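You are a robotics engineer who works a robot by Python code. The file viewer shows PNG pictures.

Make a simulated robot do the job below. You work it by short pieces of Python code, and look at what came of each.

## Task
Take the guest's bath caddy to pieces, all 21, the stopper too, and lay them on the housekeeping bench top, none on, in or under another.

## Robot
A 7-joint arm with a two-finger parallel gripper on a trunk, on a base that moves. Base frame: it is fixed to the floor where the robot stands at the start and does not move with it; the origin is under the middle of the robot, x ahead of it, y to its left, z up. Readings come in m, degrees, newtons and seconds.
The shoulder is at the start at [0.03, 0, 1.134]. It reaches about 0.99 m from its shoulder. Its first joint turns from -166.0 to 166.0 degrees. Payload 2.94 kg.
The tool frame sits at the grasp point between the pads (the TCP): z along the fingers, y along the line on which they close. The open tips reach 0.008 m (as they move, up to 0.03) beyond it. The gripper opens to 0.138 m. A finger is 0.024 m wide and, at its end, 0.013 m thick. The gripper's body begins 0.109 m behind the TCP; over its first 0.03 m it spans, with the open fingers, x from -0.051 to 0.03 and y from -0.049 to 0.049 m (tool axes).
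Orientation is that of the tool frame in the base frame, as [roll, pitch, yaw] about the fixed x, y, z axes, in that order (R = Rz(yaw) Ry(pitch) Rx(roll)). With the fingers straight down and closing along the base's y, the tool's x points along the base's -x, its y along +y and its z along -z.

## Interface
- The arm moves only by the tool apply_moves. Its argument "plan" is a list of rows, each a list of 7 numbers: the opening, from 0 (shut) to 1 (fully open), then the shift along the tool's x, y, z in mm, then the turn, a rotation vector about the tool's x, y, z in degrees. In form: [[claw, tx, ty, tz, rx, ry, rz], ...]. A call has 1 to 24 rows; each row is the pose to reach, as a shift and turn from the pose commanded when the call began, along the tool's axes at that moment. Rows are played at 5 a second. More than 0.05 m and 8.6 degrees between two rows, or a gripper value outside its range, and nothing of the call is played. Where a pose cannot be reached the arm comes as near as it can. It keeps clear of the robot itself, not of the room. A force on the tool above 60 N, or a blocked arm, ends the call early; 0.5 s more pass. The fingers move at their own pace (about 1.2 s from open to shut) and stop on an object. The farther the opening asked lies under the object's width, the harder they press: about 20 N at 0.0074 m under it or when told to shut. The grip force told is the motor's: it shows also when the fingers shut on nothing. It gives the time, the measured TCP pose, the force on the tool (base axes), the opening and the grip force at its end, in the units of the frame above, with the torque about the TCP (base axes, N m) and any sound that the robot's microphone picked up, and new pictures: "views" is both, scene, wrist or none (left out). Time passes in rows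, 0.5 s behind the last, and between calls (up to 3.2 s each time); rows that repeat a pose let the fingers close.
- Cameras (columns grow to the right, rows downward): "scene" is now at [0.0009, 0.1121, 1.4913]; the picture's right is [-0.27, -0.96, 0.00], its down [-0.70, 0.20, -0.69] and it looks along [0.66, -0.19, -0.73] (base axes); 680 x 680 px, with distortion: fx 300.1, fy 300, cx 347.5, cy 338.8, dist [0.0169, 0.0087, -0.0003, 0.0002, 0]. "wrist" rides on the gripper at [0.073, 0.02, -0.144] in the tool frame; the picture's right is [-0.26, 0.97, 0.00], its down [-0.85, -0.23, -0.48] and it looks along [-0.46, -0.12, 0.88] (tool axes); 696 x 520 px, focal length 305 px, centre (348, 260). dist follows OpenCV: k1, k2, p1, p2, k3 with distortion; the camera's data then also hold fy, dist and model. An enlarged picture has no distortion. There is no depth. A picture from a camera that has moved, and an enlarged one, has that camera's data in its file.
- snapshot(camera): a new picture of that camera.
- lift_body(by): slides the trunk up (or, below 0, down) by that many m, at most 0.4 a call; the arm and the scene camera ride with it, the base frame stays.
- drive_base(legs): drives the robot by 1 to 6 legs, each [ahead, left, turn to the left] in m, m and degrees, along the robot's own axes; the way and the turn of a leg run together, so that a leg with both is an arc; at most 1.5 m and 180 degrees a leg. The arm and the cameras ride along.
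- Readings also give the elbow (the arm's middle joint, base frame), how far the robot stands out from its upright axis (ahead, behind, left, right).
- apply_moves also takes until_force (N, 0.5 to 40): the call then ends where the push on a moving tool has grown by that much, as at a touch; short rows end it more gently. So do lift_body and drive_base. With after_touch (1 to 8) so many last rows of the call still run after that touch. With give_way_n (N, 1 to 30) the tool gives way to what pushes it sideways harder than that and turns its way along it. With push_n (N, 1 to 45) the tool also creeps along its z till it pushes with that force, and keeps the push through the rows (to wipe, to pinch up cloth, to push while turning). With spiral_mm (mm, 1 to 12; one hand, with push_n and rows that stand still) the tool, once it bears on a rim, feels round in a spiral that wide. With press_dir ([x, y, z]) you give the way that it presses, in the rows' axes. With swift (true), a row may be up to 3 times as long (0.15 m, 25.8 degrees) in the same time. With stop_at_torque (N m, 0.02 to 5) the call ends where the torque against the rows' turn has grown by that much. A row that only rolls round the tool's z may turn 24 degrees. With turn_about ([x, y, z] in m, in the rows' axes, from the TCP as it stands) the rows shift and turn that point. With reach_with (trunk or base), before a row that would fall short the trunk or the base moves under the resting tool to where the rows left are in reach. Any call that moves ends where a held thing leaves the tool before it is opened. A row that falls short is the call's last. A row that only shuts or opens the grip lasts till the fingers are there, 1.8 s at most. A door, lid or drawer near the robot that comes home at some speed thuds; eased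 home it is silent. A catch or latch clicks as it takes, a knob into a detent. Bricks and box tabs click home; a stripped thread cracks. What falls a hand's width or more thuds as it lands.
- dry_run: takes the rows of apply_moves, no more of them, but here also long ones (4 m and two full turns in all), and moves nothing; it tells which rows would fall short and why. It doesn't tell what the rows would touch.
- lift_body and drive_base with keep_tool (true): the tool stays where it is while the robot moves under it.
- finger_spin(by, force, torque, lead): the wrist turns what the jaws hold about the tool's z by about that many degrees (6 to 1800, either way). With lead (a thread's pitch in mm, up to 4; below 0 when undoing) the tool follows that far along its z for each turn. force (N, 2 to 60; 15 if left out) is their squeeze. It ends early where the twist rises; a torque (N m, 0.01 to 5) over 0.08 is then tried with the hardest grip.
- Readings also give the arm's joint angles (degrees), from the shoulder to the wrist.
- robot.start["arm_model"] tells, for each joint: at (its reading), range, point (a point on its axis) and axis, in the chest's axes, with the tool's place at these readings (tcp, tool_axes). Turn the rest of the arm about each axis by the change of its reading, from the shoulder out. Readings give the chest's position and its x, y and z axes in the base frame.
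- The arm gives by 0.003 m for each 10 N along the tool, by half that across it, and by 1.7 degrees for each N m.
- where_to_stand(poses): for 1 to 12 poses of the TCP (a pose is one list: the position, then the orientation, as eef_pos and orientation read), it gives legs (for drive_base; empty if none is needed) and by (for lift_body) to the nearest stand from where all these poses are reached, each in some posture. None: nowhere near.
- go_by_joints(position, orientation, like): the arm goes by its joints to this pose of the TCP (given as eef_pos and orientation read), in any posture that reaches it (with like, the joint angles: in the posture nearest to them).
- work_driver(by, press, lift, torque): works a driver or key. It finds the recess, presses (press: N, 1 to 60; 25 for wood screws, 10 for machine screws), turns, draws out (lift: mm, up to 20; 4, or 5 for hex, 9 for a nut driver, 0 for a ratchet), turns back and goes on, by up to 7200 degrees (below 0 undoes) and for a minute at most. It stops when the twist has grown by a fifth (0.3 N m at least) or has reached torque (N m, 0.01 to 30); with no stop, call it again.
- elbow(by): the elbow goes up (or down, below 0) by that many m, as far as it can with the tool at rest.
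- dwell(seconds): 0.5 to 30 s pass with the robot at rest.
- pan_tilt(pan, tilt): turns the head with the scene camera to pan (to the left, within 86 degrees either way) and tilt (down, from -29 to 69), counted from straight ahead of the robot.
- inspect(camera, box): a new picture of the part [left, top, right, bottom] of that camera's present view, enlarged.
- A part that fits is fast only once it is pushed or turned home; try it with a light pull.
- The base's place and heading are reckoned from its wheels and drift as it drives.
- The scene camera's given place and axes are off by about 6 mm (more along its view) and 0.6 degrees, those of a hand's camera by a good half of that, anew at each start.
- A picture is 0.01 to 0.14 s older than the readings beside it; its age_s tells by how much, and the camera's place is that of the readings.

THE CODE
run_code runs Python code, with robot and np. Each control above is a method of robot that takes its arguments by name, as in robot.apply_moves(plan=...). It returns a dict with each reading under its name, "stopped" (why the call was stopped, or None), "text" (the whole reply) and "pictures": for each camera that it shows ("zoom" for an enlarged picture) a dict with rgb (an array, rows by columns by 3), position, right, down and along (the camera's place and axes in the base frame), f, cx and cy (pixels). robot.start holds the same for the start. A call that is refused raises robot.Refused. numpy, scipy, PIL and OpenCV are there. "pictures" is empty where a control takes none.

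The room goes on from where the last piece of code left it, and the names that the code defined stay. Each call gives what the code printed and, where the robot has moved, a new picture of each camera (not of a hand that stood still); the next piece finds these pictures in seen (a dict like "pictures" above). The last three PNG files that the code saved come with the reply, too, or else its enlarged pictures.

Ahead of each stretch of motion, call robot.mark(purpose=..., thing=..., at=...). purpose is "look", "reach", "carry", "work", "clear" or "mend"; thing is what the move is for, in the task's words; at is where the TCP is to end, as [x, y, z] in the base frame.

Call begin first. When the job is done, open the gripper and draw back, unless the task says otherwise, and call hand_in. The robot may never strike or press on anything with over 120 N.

Request:
begin()

```text
The code runs in /workdir/runs/start0.
time_s: 0.0
eef_pos: [0.4286, -0.0579, 1.1418]
orientation: [180.0, 0.0, 179.9]
ft_force: [0.4, 0.5, -0.3]
wrist_torque: [0.01, 0.0, 0.03]
width: 0.1382
gripper_force: 0.1
joint angles: [-8.7, 4.3, -18.0, 104.2, 1.4, 71.7, -9.7]
elbow: [0.089, 0.0011, 1.4876]
trunk travel left (down, up): [-0.354, 0.1]
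robot x, y, heading: [-0.0003, 0.0027, 0.0]
stands out: [0.48, 0.283, 0.283, 0.283]
chest position: [0.0005, 0.001, 1.1344]
chest axes: [[1.0, 0.0, 0.0], [0.0, 1.0, 0.0], [0.0, 0.0, 1.0]]
head pan, tilt: [-15.9, 46.5]
at 0 s; pictures: scene, wrist
```

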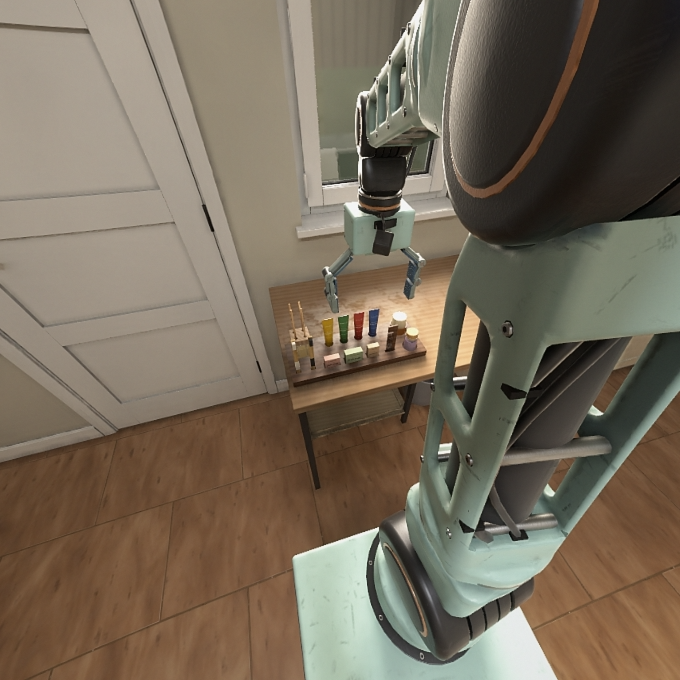

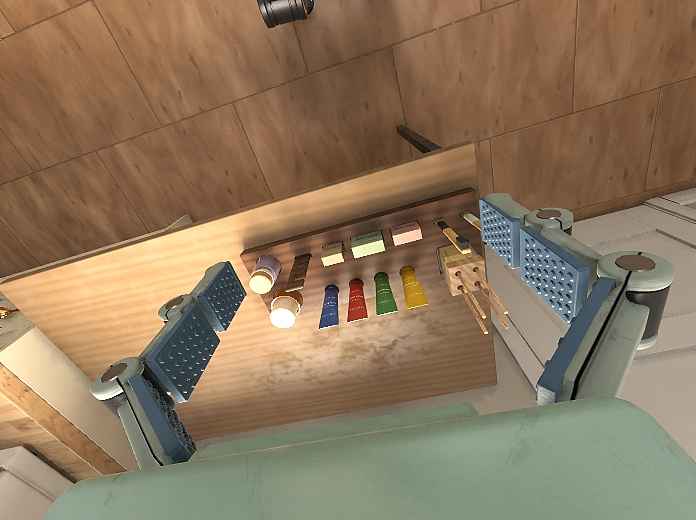

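```python
import json
from PIL import Image
print({k:(v if k not in('pictures',) else None) for k,v in robot.start.items()})
for c,p in robot.start['pictures'].items():
    print(c,{k:v for k,v in p.items() if k!='rgb'})
r=robot.inspect(camera='scene',box=[275,275,445,405]); z1=r['pictures']['zoom']; print({k:v for k,v in z1.items() if k!='rgb'}, z1['rgb'].shape)
r=robot.inspect(camera='wrist',box=[230,170,520,360]); z2=r['pictures']['zoom']; print(z2['rgb'].shape)
```

```text
{'stopped': None, 'text': 'time_s: 0.0\neef_pos: [0.4286, -0.0579, 1.1418]\norientation: [180.0, 0.0, 179.9]\nft_force: [0.4, 0.5, -0.3]\nwrist_torque: [0.01, 0.0, 0.03]\nwidth: 0.1382\ngripper_force: 0.1\njoint angles: [-8.7, 4.3, -18.0, 104.2, 1.4, 71.7, -9.7]\nelbow: [0.089, 0.0011, 1.4876]\ntrunk travel left (down, up): [-0.354, 0.1]\nrobot x, y, heading: [-0.0003, 0.0027, 0.0]\nstands out: [0.48, 0.283, 0.283, 0.283]\nchest position: [0.0005, 0.001, 1.1344]\nchest axes: [[1.0, 0.0, 0.0], [0.0, 1.0, 0.0], [0.0, 0.0, 1.0]]\nhead pan, tilt: [-15.9, 46.5]', 'time_s': 0.0, 'eef_pos': [0.4286, -0.0579, 1.1418], 'orientation': [180.0, 0.0, 179.9], 'ft_force': [0.4, 0.5, -0.3], 'wrist_torque': [0.01, 0.0, 0.03], 'width': 0.1382, 'gripper_force': 0.1, 'joint angles': [-8.7, 4.3, -18.0, 104.2, 1.4, 71.7, -9.7], 'elbow': [0.089, 0.0011, 1.4876], 'trunk travel left (down, up)': [-0.354, 0.1], 'robot x, y, heading': [-0.0003, 0.0027, 0.0], 'stands out': [0.48, 0.283, 0.283, 0.283], 'chest position': [0.0005, 0.001, 1.1344], 'chest axes': [[1.0, 0.0, 0.0], [0.0, 1.0, 0.0], [0.0, 0.0, 1.0]], 'head pan, tilt': [-15.9, 46.5], 'pictures': None, 'arm_model': {'at': [-8.72, 4.28, -18.0, 104.2, 1.39, 71.73, -9.67], 'range': [[-164.0, 164.0], [-84.0, 118.0], [-147.0, 147.0], [2.0, 147.0], [-164.0, 164.0], [-115.0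, 115.0], [-172.0, 172.0]], 'point': [[0.03, 0.0, -0.14], [0.03, 0.0, 0.0], [0.038, 0.0012, 0.1077], [0.0902, -0.0015, 0.3566], [0.2058, -0.0203, 0.3539], [0.4286, -0.0582, 0.2793], [0.4286, -0.0582, 0.2093]], 'axis': [[0.0, 0.0, -1.0], [-0.1517, 0.9884, 0.0], [0.0738, 0.0113, 0.9972], [0.1604, 0.9868, -0.0231], [0.9361, -0.1594, -0.3134], [0.1679, 0.9858, 0.0], [0.0001, 0.0, -1.0]], 'slides': [False, False, False, False, False, False, False], 'tcp': [0.4286, -0.0582, 0.0073], 'tool_axes': [[-1.0, 0.0, -0.0001], [0.0, 1.0, 0.0], [0.0001, 0.0, -1.0]]}}
scene {'position': array([9.0000e-04, 1.1210e-01, 1.4913e+00]), 'right': array([-0.2733, -0.9619,  0.    ]), 'down': array([-0.6978,  0.1982, -0.6883]), 'along': array([ 0.6621, -0.1881, -0.7254]), 'f': 300.1, 'cx': 347.5, 'cy': 338.8, 'fy': 300.0, 'dist': array([ 0.0169,  0.0087, -0.0003,  0.0002,  0.    ]), 'model': 'radial', 'age_s': 0.02}
wrist {'position': array([ 0.3547, -0.0376,  1.2857]), 'right': array([0.2609, 0.9654, 0.0027]), 'down': array([ 0.8485, -0.2306,  0.4762]), 'along': array([ 0.4604, -0.122 , -0.8793]), 'f': 304.7, 'cx': 348.0, 'cy': 260.0, 'age_s': 0.028}
{'position': array([9.0000e-04, 1.1210e-01, 1.4913e+00]), 'right': array([-0.2733, -0.9619,  0.    ]), 'down': array([-0.6978,  0.1982, -0.6883]), 'along': array([ 0.6621, -0.1881, -0.7254]), 'f': 1202.2, 'cx': 290.0, 'cy': 335.1, 'age_s': 0.02} (680, 680, 3)
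(520, 696, 3)
at 0 s; pictures: 002_zoom.png, 003_zoom.png
```

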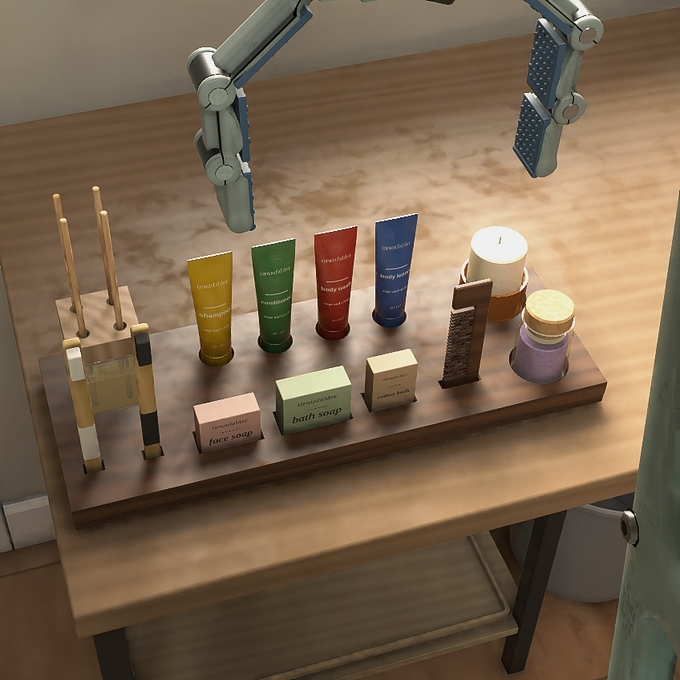

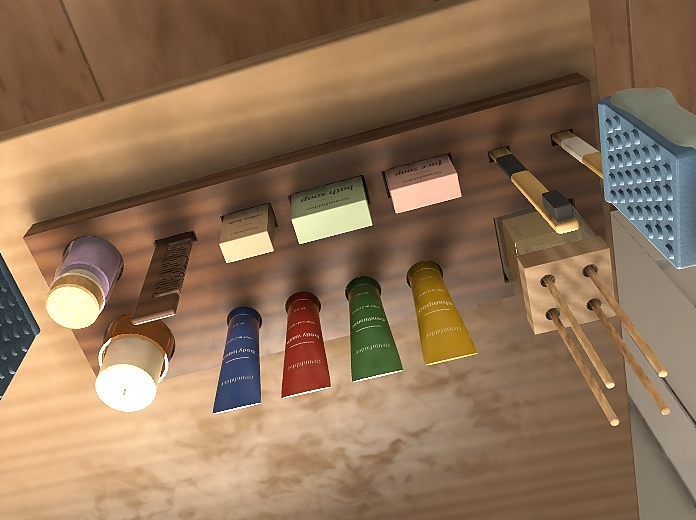

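```python
Z={}
def zoom(cam,box,name=None):
    r=robot.inspect(camera=cam,box=[int(b) for b in box]); z=r['pictures']['zoom']
    if name: Z[name]=z
    return z
zoom('scene',[280,295,355,380],'s1'); zoom('scene',[365,300,435,370],'s2'); zoom('wrist',[420,205,530,345],'w1')
for k in Z: print(k,{a:v for a,v in Z[k].items() if a in('f','cx','cy')})
```

```text
s1 {'f': 2400.9, 'cx': 579.7, 'cy': 350.4}
s2 {'f': 2916.6, 'cx': -169.7, 'cy': 377.0}
w1 {'f': 1131.8, 'cx': -123.7, 'cy': 204.3}
at 0 s; pictures: 004_zoom.png, 005_zoom.png, 006_zoom.png
```

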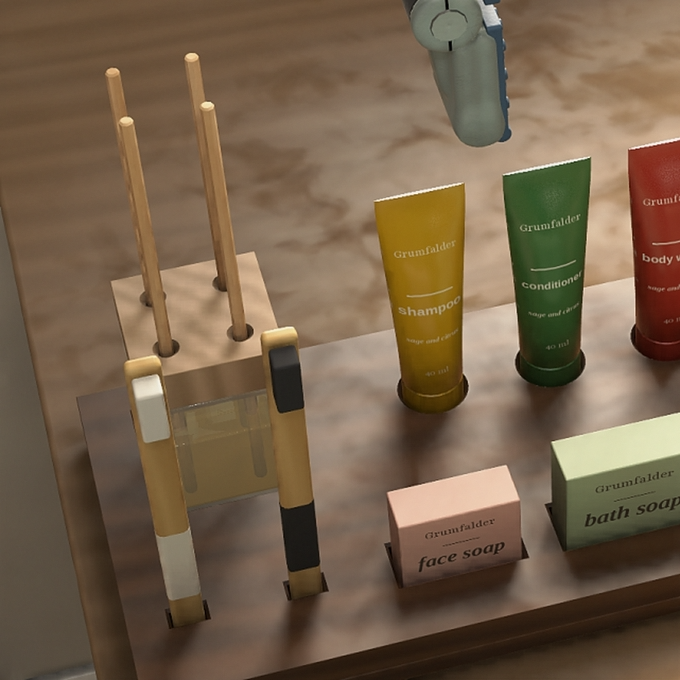

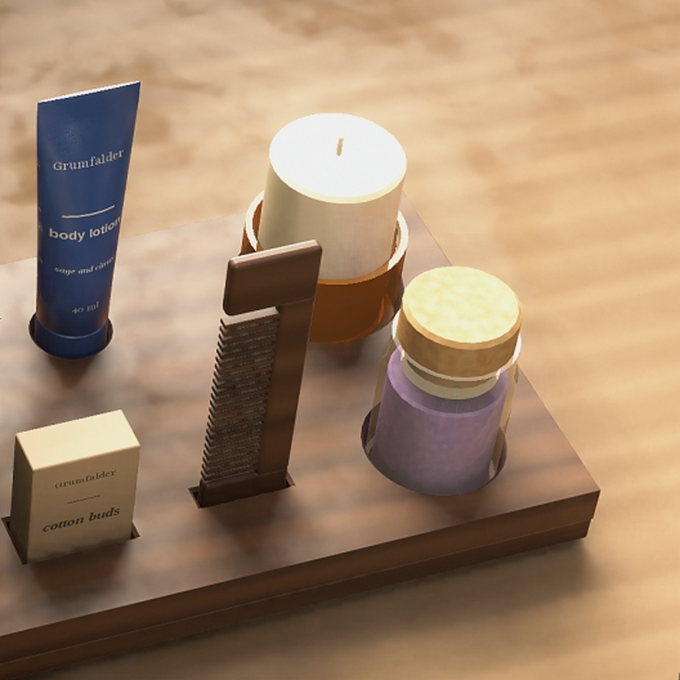

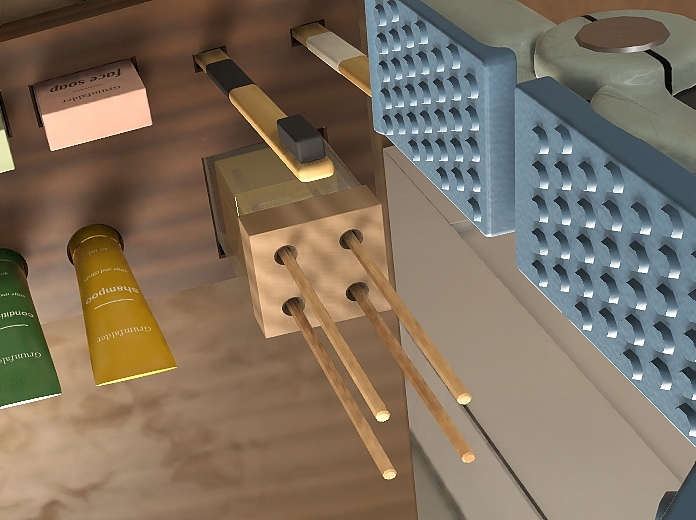

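```python
import cv2
from scipy.spatial.transform import Rotation as Rot
np.set_printoptions(precision=4,suppress=True,linewidth=160)
S0=robot.start['pictures']['scene']; W0=robot.start['pictures']['wrist']
def ray(p,u,v):
    if p.get('dist') is not None:
        K=np.array([[p['f'],0,p['cx']],[0,p.get('fy',p['f']),p['cy']],[0,0,1]])
        x,y=cv2.undistortPoints(np.array([[[u,v]]],float),K,np.array(p['dist'],float))[0,0]
    else:
        x=(u-p['cx'])/p['f']; y=(v-p['cy'])/p['f']
    d=x*np.array(p['right'])+y*np.array(p['down'])+np.array(p['along'])
    return np.array(p['position']),d/np.linalg.norm(d)
def proj(p,X):
    X=np.atleast_2d(X)-np.array(p['position'])
    c=np.stack([X@p['right'],X@p['down'],X@p['along']],1)
    if p.get('dist') is not None:
        K=np.array([[p['f'],0,p['cx']],[0,p.get('fy',p['f']),p['cy']],[0,0,1]])
        return cv2.projectPoints(c,np.zeros(3),np.zeros(3),K,np.array(p['dist'],float))[0][:,0].squeeze()
    return np.stack([p['cx']+p['f']*c[:,0]/c[:,2],p['cy']+p['f']*c[:,1]/c[:,2]],1).squeeze()
def tri(*obs):
    A=np.zeros((3,3));b=np.zeros(3);rs=[]
    for p,u,v in obs:
        o,d=ray(p,u,v);M=np.eye(3)-np.outer(d,d);A+=M;b+=M@o;rs.append((o,M))
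    X=np.linalg.solve(A,b)
    return X,[round(float(np.linalg.norm(M@(X-o)))*1000,1) for o,M in rs]
def onz(p,u,v,z):
    o,d=ray(p,u,v);return o+d*(z-o[2])/d[2]
pts={'tray FR top':((607,382),(24,237)),'tray FL top':((73,512),(588,82)),
'wick':((500,239),(125,392)),'stopper':((549,306),(72,306)),
'blue L':((376,221),(260,404)),'blue R':((418,213),(213,414)),
'yel L':((188,259),(478,353)),'yel R':((233,251),(425,365)),
'pink BL':((192,405),(462,196)),'pink BR':((253,392),(396,213)),
'green BL':((275,379),(373,225)),'green BR':((345,365),(299,244)),
'reed1':((57,196),(666,412)),'reed2':((96,188),(615,423)),'reed3':((63,220),(664,375)),'reed4':((103,212),(610,385)),
}
for k,(a,b) in pts.items(): print(k,*tri((z1,*a),(z2,*b)))
print('bench FL',*tri((S0,293,409),(W0,475,146)))
print('bench BL',*tri((S0,269,287),(W0,497,384)))
zoom('wrist',[235,235,335,340],'w2'); zoom('wrist',[310,210,440,335],'w3'); zoom('wrist',[0,130,520,520],'w4')
```

```text
tray FR top [ 0.5849 -0.3373  0.7105] [1.0, 1.0]
tray FL top [0.5476 0.1315 0.7611] [9.6, 9.6]
wick [ 0.7481 -0.2998  0.7438] [2.7, 2.7]
stopper [ 0.6312 -0.2942  0.7709] [0.4, 0.4]
blue L [ 0.7352 -0.1661  0.8123] [7.2, 7.2]
blue R [ 0.7506 -0.2123  0.7958] [5.9, 5.9]
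yel L [0.6776 0.0083 0.8706] [10.3, 10.3]
yel R [ 0.6877 -0.0288  0.8597] [10.1, 10.1]
pink BL [0.6021 0.0273 0.7858] [8.6, 8.6]
pink BR [ 0.6083 -0.0226  0.7771] [8.2, 8.2]
green BL [ 0.6113 -0.0416  0.7828] [7.8, 7.8]
green BR [ 0.62   -0.1024  0.77  ] [7.7, 7.7]
reed1 [0.6693 0.0947 0.9627] [11.1, 11.1]
reed2 [0.6725 0.0674 0.9606] [10.9, 10.9]
reed3 [0.6449 0.0949 0.9605] [10.8, 10.8]
reed4 [0.6484 0.0672 0.9572] [10.1, 10.1]
bench FL [0.4807 0.1473 0.729 ] [9.8, 9.8]
bench BL [1.0252 0.1475 0.7787] [12.6, 12.6]
at 0 s; pictures: 007_zoom.png, 008_zoom.png, 009_zoom.png
```

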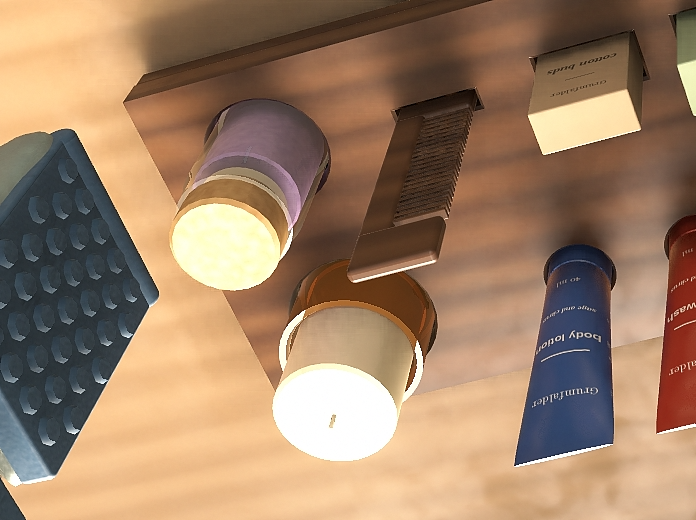

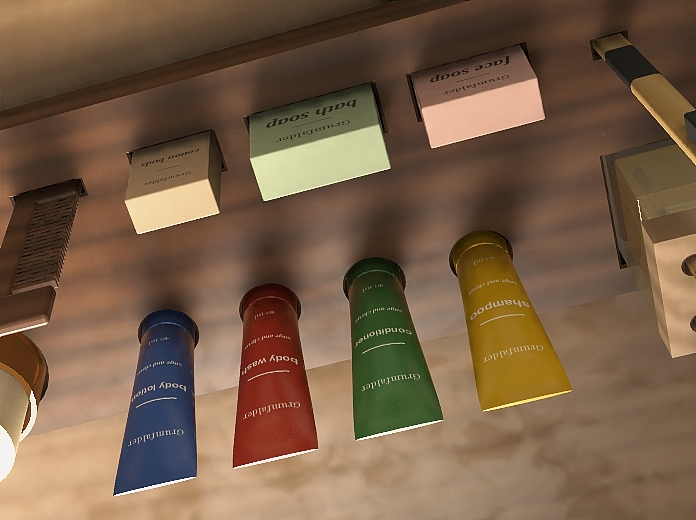

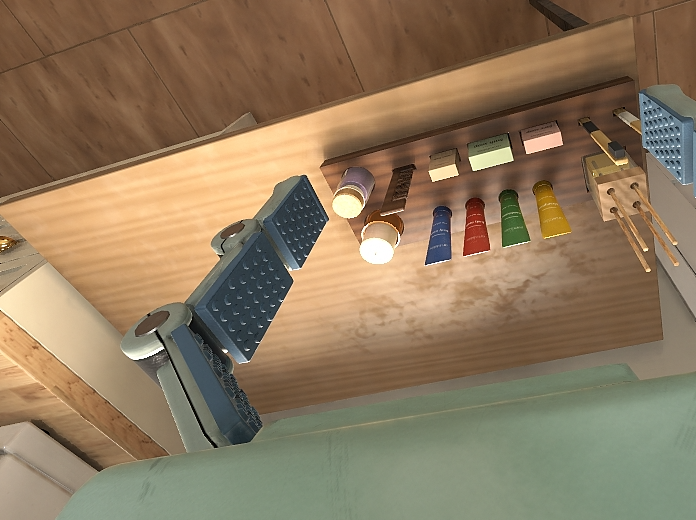

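```python
zoom('wrist',[220,0,380,100]); zoom('wrist',[0,130,260,330]); zoom('scene',[280,360,500,540])
for z in (0.70,0.74,0.78):
    print(z,'W: FL',onz(W0,475,146,z),'BL',onz(W0,497,384,z),'FR',onz(W0,0,283,z),'R',onz(W0,90,380,z),'\n   S: FL',onz(S0,293,409,z),'BL',onz(S0,269,287,z),'F',onz(S0,432,373,z))
print(onz(S0,317,488,0),onz(W0,398,126,0),onz(S0,403,423,0),onz(S0,422,405,0))
```

```text
0.7 W: FL [0.4943 0.1657 0.7   ] BL [1.1536 0.1818 0.7   ] FR [ 0.5114 -0.897   0.7   ] R [ 0.8388 -0.907   0.7   ] 
   S: FL [0.4907 0.1413 0.7   ] BL [1.1142 0.1498 0.7   ] F [ 0.4989 -0.3171  0.7   ]
0.74 W: FL [0.4847 0.1518 0.74  ] BL [1.0991 0.1668 0.74  ] FR [ 0.5007 -0.8383  0.74  ] R [ 0.8057 -0.8476  0.74  ] 
   S: FL [0.4659 0.1398 0.74  ] BL [1.058  0.1479 0.74  ] F [ 0.4737 -0.2954  0.74  ]
0.78 W: FL [0.4752 0.1379 0.78  ] BL [1.0445 0.1518 0.78  ] FR [ 0.49   -0.7796  0.78  ] R [ 0.7727 -0.7883  0.78  ] 
   S: FL [0.4412 0.1383 0.78  ] BL [1.0017 0.146  0.78  ] F [ 0.4486 -0.2737  0.78  ]
[0.4824 0.1225 0.    ] [0.5084 0.1252 0.    ] [ 0.6768 -0.3915  0.    ] [ 0.7502 -0.5387  0.    ]
at 0 s; pictures: 010_zoom.png, 011_zoom.png, 012_zoom.png
```

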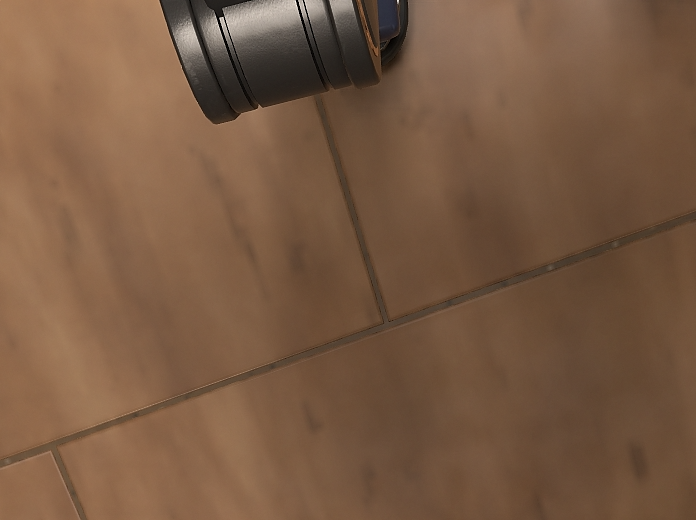

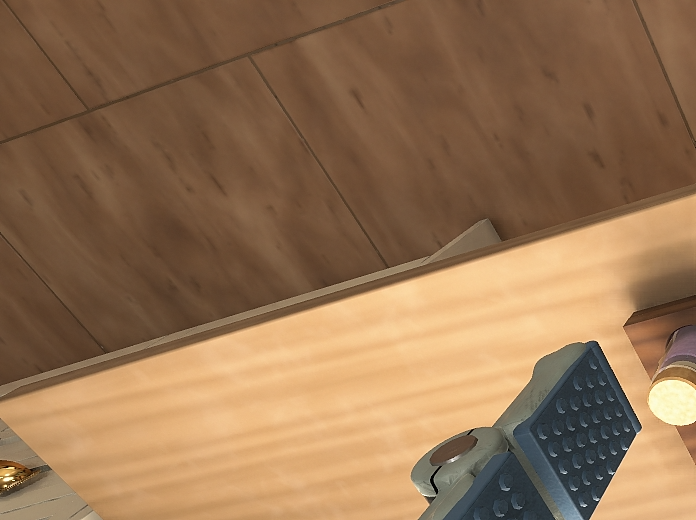

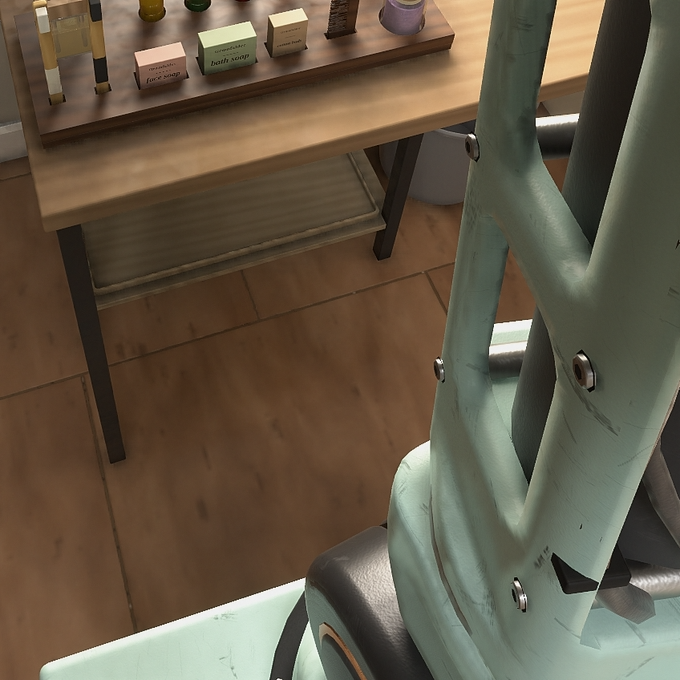

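```python
robot.mark(purpose='reach',thing='bath caddy',at=[0.589,-0.378,1.142])
r=robot.drive_base(legs=[[0.16,-0.32,0]])
print(r['text'])
```

```text
time_s: 3.4
eef_pos: [0.5876, -0.375, 1.1406]
orientation: [180.0, 0.0, -179.6]
ft_force: [-0.3, -0.2, 0.2]
wrist_torque: [0.0, -0.04, -0.02]
width: 0.1382
gripper_force: 0.0
joint angles: [-8.7, 4.3, -18.0, 104.2, 1.4, 71.7, -9.7]
elbow: [0.2511, -0.3196, 1.4907]
trunk travel left (down, up): [-0.354, 0.1]
robot x, y, heading: [0.1616, -0.3223, 0.7]
stands out: [0.48, 0.283, 0.283, 0.283]
chest position: [0.1589, -0.3201, 1.134]
chest axes: [[1.0, 0.008, 0.0001], [-0.008, 1.0, -0.0002], [-0.0001, 0.0002, 1.0]]
head pan, tilt: [-15.9, 46.5]
at 3 s; pictures: scene, wrist
```

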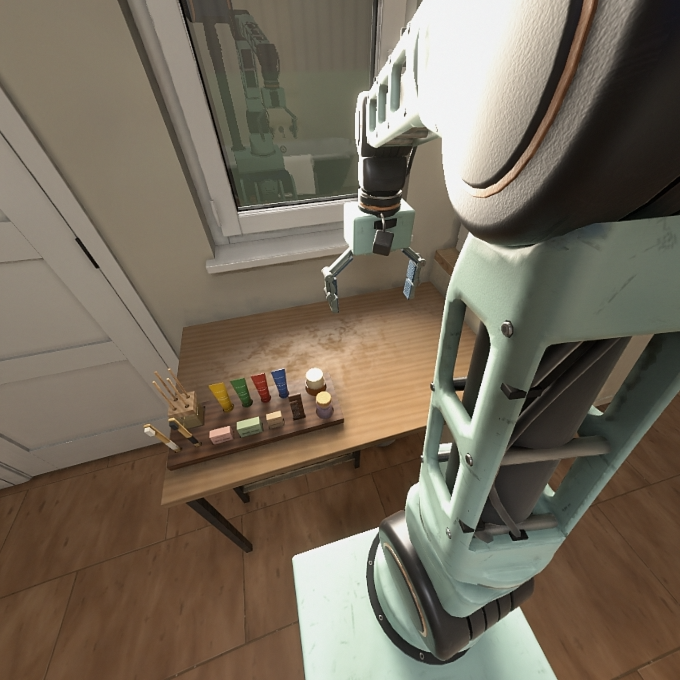

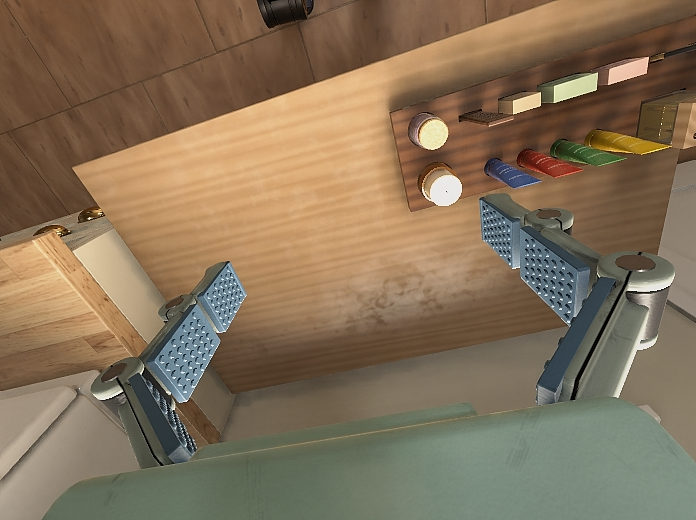

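```python
S1=seen['scene'];W1=seen['wrist'];R1=r
for p in (S1,W1): print({k:v for k,v in p.items() if k!='rgb'})
zoom('scene',[135,355,255,485],'S1a'); zoom('scene',[230,345,355,460],'S1b'); zoom('wrist',[380,80,580,225],'W1a')
```

```text
{'position': array([ 0.1588, -0.2078,  1.4913]), 'right': array([-0.2655, -0.9641,  0.0002]), 'down': array([-0.6993,  0.1924, -0.6884]), 'along': array([ 0.6637, -0.1829, -0.7253]), 'f': 300.1, 'cx': 347.5, 'cy': 338.8, 'fy': 300.0, 'dist': array([ 0.0169,  0.0087, -0.0003,  0.0002,  0.    ]), 'model': 'radial', 'age_s': 0.04}
{'position': array([ 0.5159, -0.3555,  1.2844]), 'right': array([ 0.254 ,  0.9672, -0.    ]), 'down': array([ 0.8504, -0.2234,  0.4763]), 'along': array([ 0.4607, -0.1209, -0.8793]), 'f': 304.7, 'cx': 348.0, 'cy': 260.0, 'age_s': 0.015}
at 3 s; pictures: 015_zoom.png, 016_zoom.png, 017_zoom.png
```

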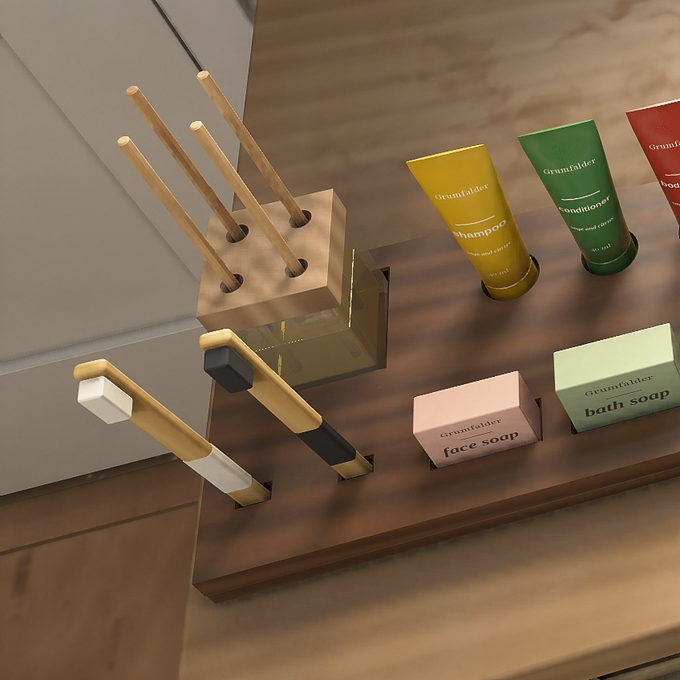

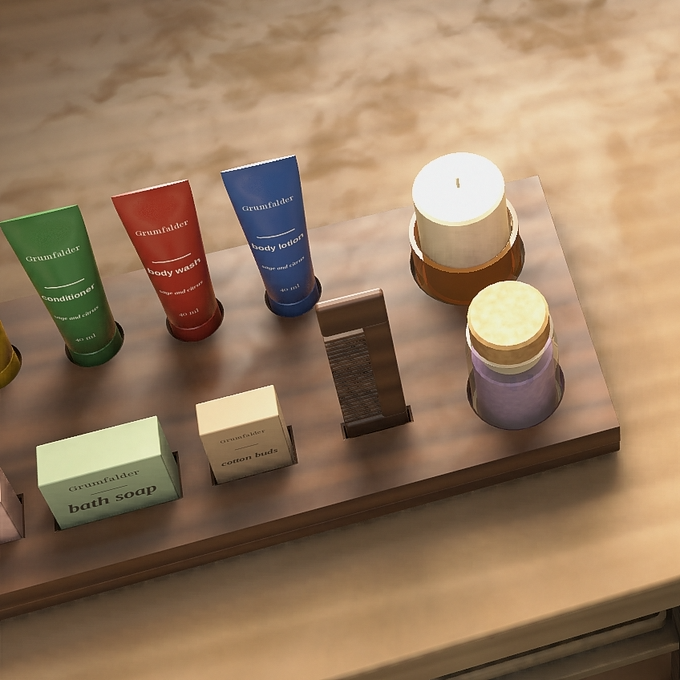

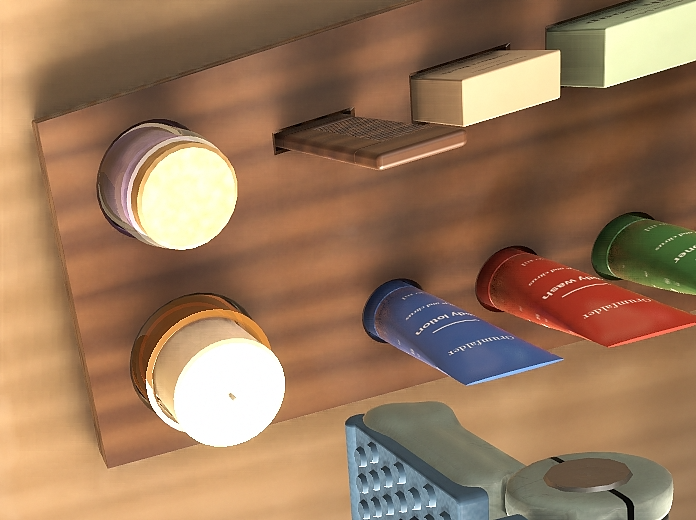

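```python
zoom('wrist',[520,35,696,180],'W1b'); zoom('scene',[312,220,432,330],'S1g'); zoom('scene',[160,380,215,435],'S1c')
```

```text
at 3 s; pictures: 018_zoom.png, 019_zoom.png, 020_zoom.png
```

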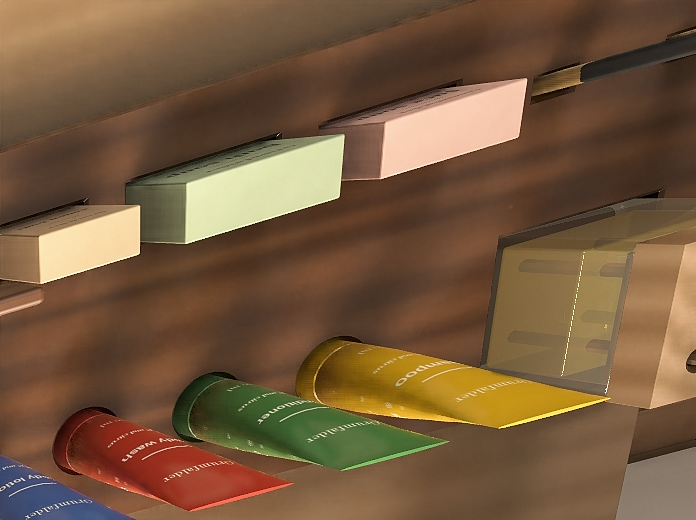

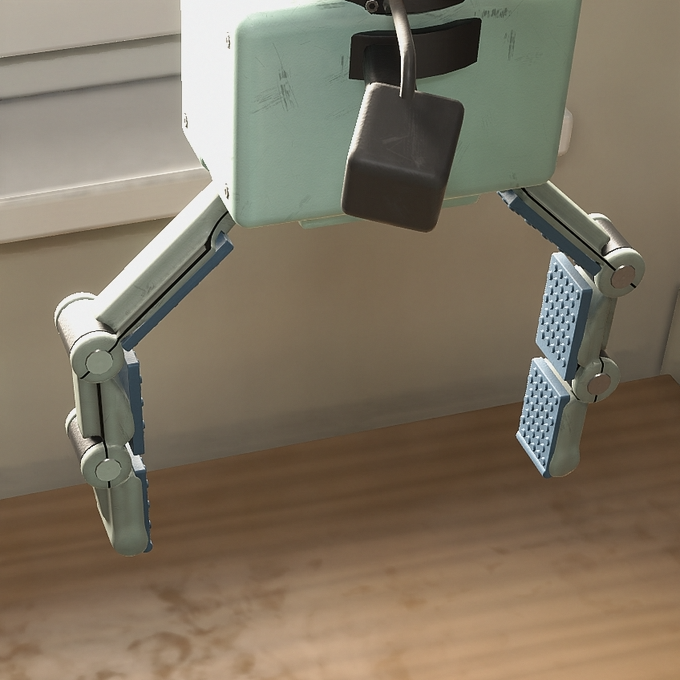

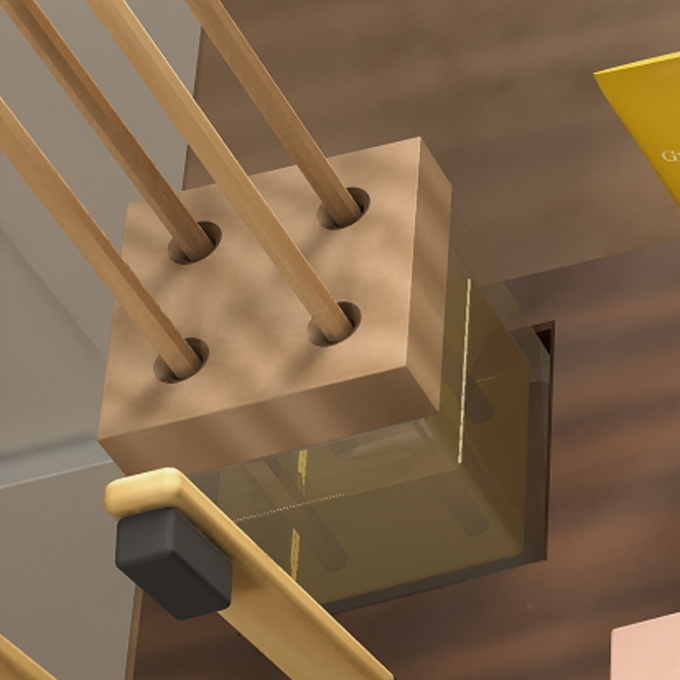

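```python
from scipy.optimize import least_squares
Z.update(z1=z1,z2=z2,S0=S0,W0=W0,S1=S1,W1=W1)
META={}
for k in ('z1','s1','s2','S0'): META[k]=('s',0)
for k in ('z2','w1','w2','w3','w4','W0'): META[k]=('w',0)
for k in ('S1a','S1b','S1c','S1g','S1'): META[k]=('s',1)
for k in ('W1a','W1b','W1'): META[k]=('w',1)
OBS={
'trayFR':dict(s2=(599,490),w2=(124,102),S1b=(620,427),W1a=(33,122)),
'trayBR':dict(S1b=(538,176),W1a=(108,467)),
'trayFL':dict(z1=(73,512),z2=(588,82),S1a=(193,583)),
'wick':dict(s2=(340,139),w2=(331,427),S1b=(458,178),W1a=(234,399)),
'blueL':dict(s2=(38,101),w2=(613,443),S1b=(221,171),W1a=(564,359)),
'blueR':dict(s2=(140,82),w2=(514,466),S1b=(296,155),W1a=(467,385)),
'redL':dict(w3=(318,449),S1b=(111,197),W1b=(294,483),s1=(628,149)),
'redR':dict(w3=(233,468),S1b=(188,180),W1b=(191,511),W1a=(610,347)),
'greenL':dict(s1=(503,174),w3=(443,421),S1a=(519,136),W1b=(449,441)),
'greenR':dict(s1=(591,157),w3=(356,440),S1a=(593,120),W1b=(342,470)),
'yelL':dict(s1=(374,201),w3=(572,391),S1a=(407,161),W1b=(610,398)),
'yelR':dict(s1=(465,183),w3=(483,411),S1a=(484,144),W1b=(499,428)),
'pinkBL':dict(s1=(387,492),w3=(545,120),S1a=(414,397),W1b=(520,137)),
'pinkBR':dict(s1=(507,465),w3=(431,148),S1a=(518,371),W1b=(381,179)),
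'pinkFR':dict(s1=(519,499),S1a=(520,404),W1b=(385,122)),
'pinkFL':dict(s1=(396,527),S1a=(413,431),W1b=(527,78)),
'soapBL':dict(w3=(391,169),S1b=(37,447),W1b=(340,196)),
'soapBR':dict(w3=(263,200),S1b=(157,416),W1b=(186,243)),
'soapFR':dict(S1b=(161,455),W1b=(186,183)),
'soapFL':dict(S1b=(38,487),W1b=(344,134)),
'budsBL':dict(s2=(16,434),w2=(641,130),S1b=(196,404),W1a=(560,98)),
'budsBR':dict(s2=(121,409),w2=(543,154),S1b=(273,385),W1a=(462,125)),
'budsFR':dict(s2=(140,445),S1b=(278,414),W1a=(461,80)),
'budsFL':dict(s2=(32,470),S1b=(199,434),W1a=(560,50)),
'reedBL':dict(s1=(113,72),w1=(468,457),S1a=(132,91)),
'reedBR':dict(s1=(192,57),w1=(390,474),S1a=(202,75)),
'reedFL':dict(s1=(126,121),w1=(464,399),S1a=(123,141)),
'reedFR':dict(s1=(207,105),w1=(383,416),S1a=(196,125)),
'capBL':dict(s1=(111,281),S1c=(128,204)),
'capBR':dict(s1=(254,252),w1=(267,338),S1c=(420,137)),
'capFR':dict(w1=(245,238),S1c=(407,366)),
'capFL':dict(w1=(382,204),S1c=(98,441)),
'benchFL':dict(S0=(293,409),W0=(475,146),S1=(162,501)),
'benchBL':dict(S0=(269,287),W0=(497,384),S1=(184,327)),
'benchBR':dict(W1=(233,393),S1=(428,282)),
}
LEVEL=[['trayFR','trayBR','trayFL'],['benchFL','benchBL','benchBR'],['blueL','blueR','redL','redR','greenL','greenR','yelL','yelR'],['capBL','capBR','capFR','capFL'],['reedBL','reedBR','reedFL','reedFR']]
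CAL=np.zeros(18)
def corr(p,cam,st=1,cal=None):
    cal=CAL if cal is None else cal
    c=cal[0:6] if cam=='s' else cal[6:12]
    R=np.stack([p['right'],p['down'],p['along']],1)
    pos=np.array(p['position'])+R@c[:3]; R=R@Rot.from_rotvec(c[3:]).as_matrix()
    if st==0:
        Q=Rot.from_rotvec(cal[15:18]).as_matrix(); o=np.array([0,0,1.1]); pos=Q@(pos-o)+o+cal[12:15]; R=Q@R
    q=dict(p);q.update(position=pos,right=R[:,0],down=R[:,1],along=R[:,2]);return q
def C(k): return corr(Z[k],*META[k])
P={}
def BA(verbose=True):
    global CAL
    names=list(OBS); X0=np.array([tri(*[(C(k),*uv) for k,uv in OBS[n].items()])[0] for n in names])
    sig=np.r_[.004,.004,.007,[np.radians(.45)]*3,.0022,.0022,.004,[np.radians(.27)]*3,.005,.005,.0005,np.radians([.03,.03,.5])]
    used=sorted({k for n in names for k in OBS[n]})
    idx={k:[i for i,n in enumerate(names) if k in OBS[n]] for k in used}
    uv={k:np.array([OBS[names[i]][k] for i in idx[k]],float) for k in used}
    def f(x):
        cal=x[:18];X=x[18:].reshape(-1,3);res=[cal/sig]
        for k in used:
            p=corr(Z[k],*META[k],cal=cal); s=np.hypot(0.8,p['f']*0.0007)
            res.append(((np.atleast_2d(proj(p,X[idx[k]]))-uv[k])/s).ravel())
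        for L in LEVEL:
            z=np.array([X[names.index(n),2] for n in L]);res.append((z-z.mean())/0.0005)
        return np.concatenate(res)
    s=least_squares(f,np.r_[CAL,X0.ravel()],x_scale=0.01)
    CAL=s.x[:18];X=s.x[18:].reshape(-1,3); cov=np.linalg.inv(s.jac.T@s.jac); sd=np.sqrt(np.diag(cov))
    for i,n in enumerate(names): P[n]=X[i]
    print('rms',np.sqrt(np.mean(s.fun**2)),'max',np.abs(s.fun).max())
    for a,l in((0,'scene'),(6,'wrist'),(12,'odo')): print(l,CAL[a:a+3]*1000,np.degrees(CAL[a+3:a+6]),'sd',sd[a:a+3]*1000,np.degrees(sd[a+3:a+6]))
    if verbose:
        for i,n in enumerate(names): print(n,X[i],(sd[18+3*i:21+3*i]*1000).round(1),tri(*[(C(k),*u) for k,u in OBS[n].items()])[1])
BA()
```

```text
rms 0.6078784143376178 max 3.112553339211198
scene [ 0.3231 -5.5504 -4.1197] [ 0.5945 -0.3594 -0.0476] sd [2.5292 2.7262 4.922 ] [0.1825 0.1858 0.1914]
wrist [ 0.0652 -1.499   2.2329] [ 0.1579 -0.3919 -0.0228] sd [1.9907 2.0307 3.5483] [0.1855 0.1622 0.2011]
odo [-2.5483  0.4457 -0.235 ] [-0.0119  0.0128  0.1941] sd [2.1643 3.4801 0.4575] [0.0295 0.0287 0.0762]
trayFR [ 0.553  -0.3029  0.7764] [3.2 2.3 6.8] [1.3, 0.5, 0.5, 1.8]
trayBR [ 0.7141 -0.2979  0.7766] [4.3 2.5 6.8] [0.5, 0.5]
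trayFL [0.5419 0.1316 0.7769] [3.7 5.4 6.8] [0.8, 0.6, 0.5]
wick [ 0.6716 -0.25    0.8437] [3.8 2.5 6.2] [0.5, 0.4, 0.2, 0.3]
blueL [ 0.6727 -0.1402  0.8853] [3.8 3.1 5.9] [0.2, 0.5, 0.3, 0.1]
blueR [ 0.6733 -0.1753  0.8854] [3.8 2.8 5.9] [0.2, 0.3, 0.1, 0.4]
redL [ 0.6713 -0.0896  0.8853] [3.8 3.4 5.9] [0.0, 0.4, 0.2, 0.3]
redR [ 0.6722 -0.1244  0.8855] [3.8 3.2 5.9] [0.3, 0.3, 0.3, 0.4]
greenL [ 0.6699 -0.0394  0.8855] [3.9 3.9 5.9] [0.2, 0.4, 0.1, 0.0]
greenR [ 0.6706 -0.0741  0.8855] [3.8 3.6 5.9] [0.6, 0.2, 0.4, 0.4]
yelL [0.6687 0.0113 0.8853] [3.9 4.3 5.9] [0.4, 0.3, 0.2, 0.1]
yelR [ 0.6695 -0.0236  0.8855] [3.9 4.  5.9] [0.9, 0.5, 0.2, 0.3]
pinkBL [0.5902 0.0284 0.8101] [3.6 4.4 6.6] [0.7, 0.5, 0.4, 0.3]
pinkBR [ 0.5913 -0.0186  0.8096] [3.5 4.  6.5] [0.6, 0.3, 0.4, 0.5]
pinkFR [ 0.5728 -0.0197  0.8102] [3.5 4.  6.5] [0.1, 0.2, 0.3]
pinkFL [0.5716 0.0278 0.8101] [3.5 4.4 6.6] [0.2, 0.4, 0.6]
soapBL [ 0.5928 -0.0365  0.8156] [3.5 3.9 6.5] [0.4, 0.3, 0.1]
soapBR [ 0.5941 -0.0908  0.8153] [3.5 3.4 6.5] [0.4, 0.1, 0.3]
soapFR [ 0.5738 -0.0912  0.8147] [3.4 3.4 6.5] [0.1, 0.1]
soapFL [ 0.5723 -0.0367  0.8146] [3.4 3.9 6.5] [0.1, 0.1]
budsBL [ 0.5931 -0.1095  0.8194] [3.4 3.3 6.4] [0.4, 0.3, 0.2, 0.2]
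budsBR [ 0.5936 -0.1456  0.8191] [3.4 3.  6.4] [0.6, 0.4, 0.5, 0.7]
budsFR [ 0.5772 -0.1463  0.8198] [3.3 3.  6.4] [0.2, 0.5, 0.6]
budsFL [ 0.5764 -0.11    0.8199] [3.4 3.2 6.4] [0.1, 0.4, 0.5]
reedBL [0.6718 0.098  0.9649] [4.1 5.1 5.3] [0.3, 0.4, 0.1]
reedBR [0.6729 0.0703 0.9649] [4.  4.8 5.3] [0.5, 0.4, 0.2]
reedFL [0.6446 0.0972 0.9649] [3.8 5.1 5.3] [0.4, 0.4, 0.0]
reedFR [0.6452 0.0693 0.9649] [3.8 4.8 5.3] [0.3, 0.3, 0.2]
capBL [0.6854 0.1128 0.8541] [4.3 5.3 6.3] [0.2, 0.2]
capBR [0.6873 0.0571 0.854 ] [4.3 4.8 6.3] [0.6, 0.7, 0.1]
capFR [0.6314 0.0543 0.8542] [3.8 4.7 6.4] [0.6, 0.6]
capFL [0.6299 0.1119 0.854 ] [3.9 5.3 6.4] [0.2, 0.2]
benchFL [0.4769 0.145  0.7485] [3.9 5.8 8.3] [1.9, 1.7, 2.1]
benchBL [1.0739 0.1591 0.7486] [10.3  6.6  8.4] [1.5, 2.2, 1.2]
benchBR [ 1.0965 -0.8202  0.7486] [9.9 7.8 8.4] [3.4, 3.4]
at 3 s; pictures: none, as the robot has not moved
```

```python
def circ(c,r,n=48):
    a=np.linspace(0,2*np.pi,n+1);return np.array(c)+r*np.stack([np.cos(a),np.sin(a),0*a],1)
def overlay(p,lines,fn,pts=()):
    im=np.ascontiguousarray(p['rgb']).astype(np.uint8).copy()
    cols=[(255,0,0),(0,200,0),(0,80,255),(255,0,255),(0,220,220),(255,140,0)]
    for i,L in enumerate(lines):
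        uv=np.atleast_2d(proj(p,np.array(L)))
        cv2.polylines(im,[np.clip(uv*16,-1e6,1e6).round().astype(np.int32)],False,cols[i%6],1,cv2.LINE_AA,4)
    for X in pts:
        u=proj(p,X); cv2.drawMarker(im,(int(round(u[0])),int(round(u[1]))),(255,0,0),cv2.MARKER_CROSS,9,1)
    Image.fromarray(im).save(fn)
def T(**kw): return tri(*[(C(k),*u) for k,u in kw.items()])
cand,e=T(S1b=(458,188),W1a=(229,392),s2=(337,157),w2=(336,411));print('candle',cand,e)
stop,e=T(S1b=(508,314),W1a=(188,197),s2=(461,306),w2=(225,245));print('stopper',stop,e)
cup,e=T(S1b=(464,230),s2=(324,234),w2=(351,362));print('cup rim',cup,e)
print('comb top L',T(S1b=(319,303),W1a=(464,145),s2=(231,260),w2=(437,259)))
print('comb top R',T(S1b=(381,290),W1a=(380,164),s2=(318,243),w2=(350,278)))
print('brush L top',T(s1=(143,362),S1a=(91,368)),'brush R top',T(s1=(280,333),S1a=(216,338),w1=(316,170)))
zt=P['trayFR'][2]
print('brush slots',onz(C('S1a'),253,495,zt),onz(C('S1a'),355,468,zt))
L=[circ(cand,.0215),circ(cup,.026),circ(stop,.0185),circ([*stop[:2],zt],.023),circ([*cand[:2],zt],.029),circ(stop-[0,0,.013],.0185)]
overlay(C('s2'),L,'o1.png');overlay(C('W1a'),L,'o2.png')
for uv in [(73,167),(233,393),(115,229)]: print(onz(C('W1'),*uv,.7486))
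zoom('wrist',[465,180,605,330],'W1f')
Image.fromarray(Z['W1f']['rgb']).save('o3.png')
```

```text
candle [ 0.6711 -0.2494  0.8361] [0.6, 0.6, 0.6, 0.7]
stopper [ 0.5886 -0.2578  0.8412] [0.2, 0.3, 0.6, 0.5]
cup rim [ 0.6721 -0.2498  0.8009] [0.8, 0.9, 1.7]
comb top L (array([ 0.5889, -0.1746,  0.8828]), [0.6, 0.4, 0.2, 0.8])
comb top R (array([ 0.5876, -0.2027,  0.8841]), [0.3, 0.1, 0.2, 0.5])
brush L top (array([0.5573, 0.1075, 0.9358]), [0.2, 0.2]) brush R top (array([0.5579, 0.0624, 0.9362]), [0.2, 0.5, 0.6])
brush slots [0.5788 0.1111 0.7764] [0.5801 0.0657 0.7764]
[ 0.4973 -0.8421  0.7486]
[ 1.0965 -0.8232  0.7486]
[ 0.6158 -0.8418  0.7486]
at 3 s; pictures: o1.png, o2.png, o3.png
```

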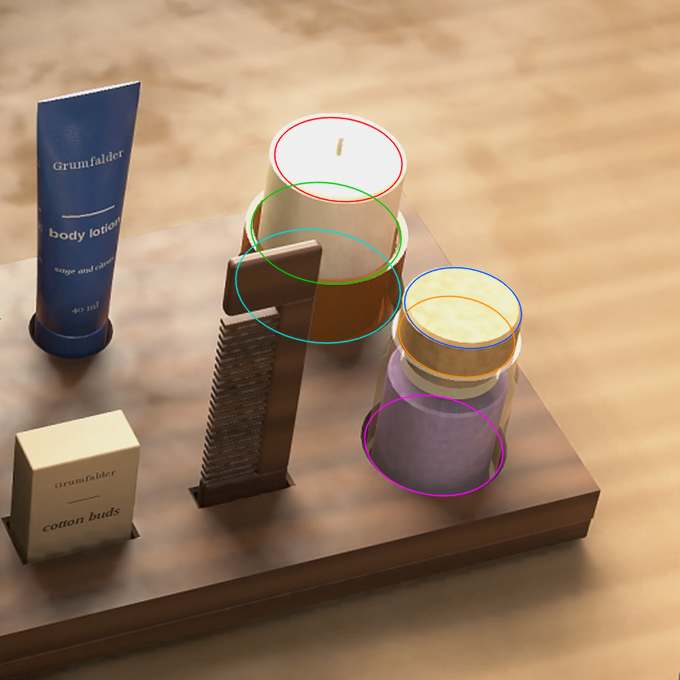

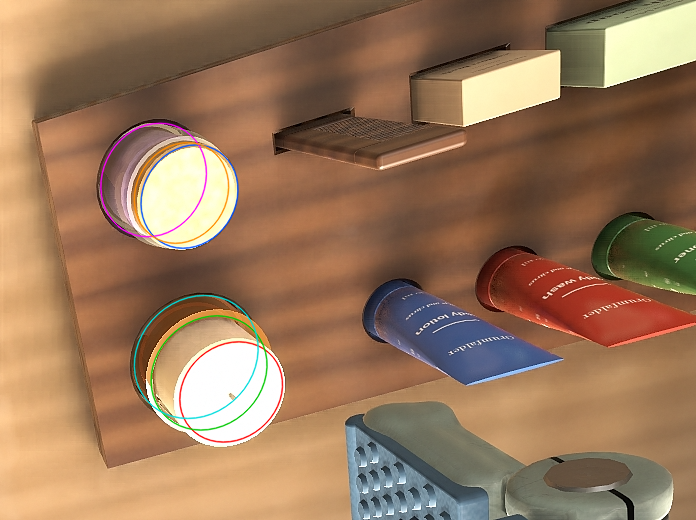

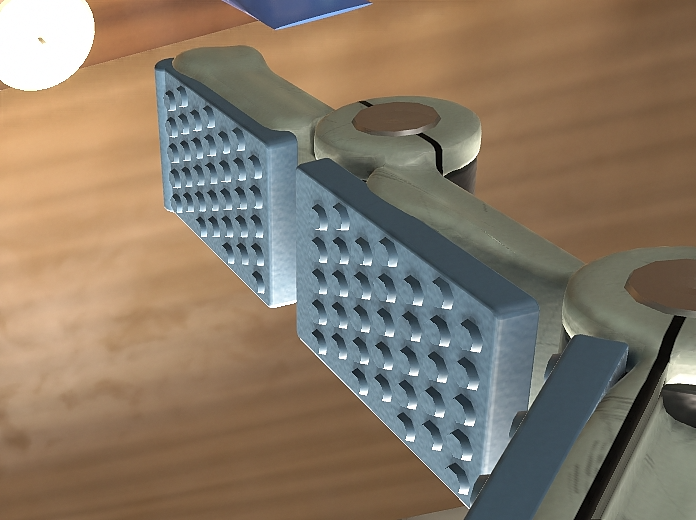

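```python
def pose(r): return np.array(r['eef_pos']),Rot.from_euler('xyz',r['orientation'],degrees=True)
ST=R1
def toolray(p,u,v,r=None):
    t,R=pose(r or ST);o,d=ray(p,u,v);return R.inv().apply(o-t),R.inv().apply(d)
def ontool(p,u,v,ax,val,r=None):
    o,d=toolray(p,u,v,r);return o+d*(val-o[ax])/d[ax]
for uv in [(157,68),(164,209),(270,160),(269,306),(297,167),(297,337),(498,320)]: print(uv,ontool(C('W1f'),*uv,1,.070))
for uv in [(229,262),(247,294),(199,296),(222,333)]: print(uv,ontool(C('W1'),*uv,1,-.070))
for uv in [(396,119),(481,125),(250,50)]: print('kn',uv,ontool(C('W1f'),*uv,0,.012))

def ori(yaw,tilt=0.):
    # yaw: heading of tool x with the fingers down; tilt>0 swings the fingers toward the tool's -x (away from the camera)
    return Rot.from_euler('xyz',[180,0,yaw],degrees=True)*Rot.from_euler('y',-tilt,degrees=True)
WMAX=0.138
CMD={'w':WMAX}
def build(wps,step=0.045,astep=8.0,blend=0.04,ease=True):
    """wps: list of (pos,Rot,width[,step]); returns sampled list of (pos,Rot,width) with rounded corners"""
    p0,R0=pose(ST); nodes=[(p0,R0,CMD['w'],step)]+[(np.array(w[0],float),w[1],w[2],w[3] if len(w)>3 else step) for w in wps]
    n=len(nodes)-1
    dp=[nodes[i+1][0]-nodes[i][0] for i in range(n)]
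    dr=[(nodes[i+1][1]*nodes[i][1].inv()).as_rotvec() for i in range(n)]
    dw=[nodes[i+1][2]-nodes[i][2] for i in range(n)]
    Tm=[max(np.linalg.norm(dp[i])/nodes[i+1][3],np.degrees(np.linalg.norm(dr[i]))/astep,1e-3) for i in range(n)]
    ts=np.r_[0,np.cumsum(Tm)]
    b=[0]*(n+1)
    for i in range(1,n):
        v=min(np.linalg.norm(dp[i-1])/Tm[i-1],np.linalg.norm(dp[i])/Tm[i])
        b[i]=min(blend/max(v,1e-4),Tm[i-1]*.5,Tm[i]*.5)
    if ease: b[0]=min(.6,Tm[0]*.5); b[n]=min(.8,Tm[-1]*.5)
    def ramp(x,h): return max(x,0) if (h==0 or abs(x)>=h) else (x+h)**2/(4*h)
    t0,t1=-b[0],ts[-1]+b[n]; N=max(1,int(np.ceil(t1-t0-1e-6))); out=[]
    for t in np.linspace(t0,t1,N+1)[1:]:
        p=p0.copy();R=R0;w=nodes[0][2]
        for i in range(n):
            s=(ramp(t-ts[i],b[i])-ramp(t-ts[i+1],b[i+1]))/Tm[i]
            p=p+s*dp[i];R=Rot.from_rotvec(s*dr[i])*R;w+=s*dw[i]
        out.append((p,R,w))
    return out
def rows(S,base=None):
    p0,R0=base or pose(ST)
    return [[float(np.clip(w/WMAX,0,1))]+[float(x) for x in R0.inv().apply(p-p0)*1000]+[float(x) for x in (R0.inv()*R).as_rotvec(degrees=True)] for p,R,w in S]
def brief(r):
    print('t',r['time_s'],'pos',r['eef_pos'],'ori',r['orientation'],'F',r['ft_force'],'w',r['width'],'g',r['gripper_force'],'q',r['joint angles'],'stop:',r['stopped'])
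    for l in r['text'].split('\n'):
        if l.split(':')[0] not in robot.start: print('   >',l)
def play(S,**kw):
    global ST
    base=None
    while S:
        k=len(S) if len(S)<=24 else (len(S)+1)//2 if len(S)<=48 else 24
        part,S=S[:k],S[k:]
        r=robot.apply_moves(plan=rows(part,base),**kw);ST=r;CMD['w']=part[-1][2];brief(r);base=part[-1][:2]
        if r['stopped']: break
    return r
def go(wps,step=0.045,blend=0.04,astep=8.0,**kw): return play(build(wps,step=step,blend=blend,astep=astep),**kw)
def dry(S):
    print(len(S),'rows:',robot.dry_run(plan=rows([s[:3] for s in S]))['text'])
print(ori(180,45).as_matrix())
dry(build([([0.671,-0.25,0.90],ori(-135),0.07)]))
dry([([0.671,-0.25,0.90],ori(-135),0.07),([0.81,-0.56,0.90],ori(-135),0.07),([0.81,-0.56,0.80],ori(-135),0.07),([0.81,-0.41,0.78],ori(-90),0.07),([0.765,0.0,0.82],ori(-90),0.07)])
```

```text
Traceback (most recent call last):
  File "code10", line 7, in <module>
    for uv in [(157,68),(164,209),(270,160),(269,306),(297,167),(297,337),(498,320)]: print(uv,ontool(C('W1f'),*uv,1,.070))
                                                                                                      ~^^^^^^^
  File "code8", line 55, in C
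    def C(k): return corr(Z[k],*META[k])
                                ~~~~^^^
KeyError: 'W1f'
at 3 s; pictures: none, as the robot has not moved
```

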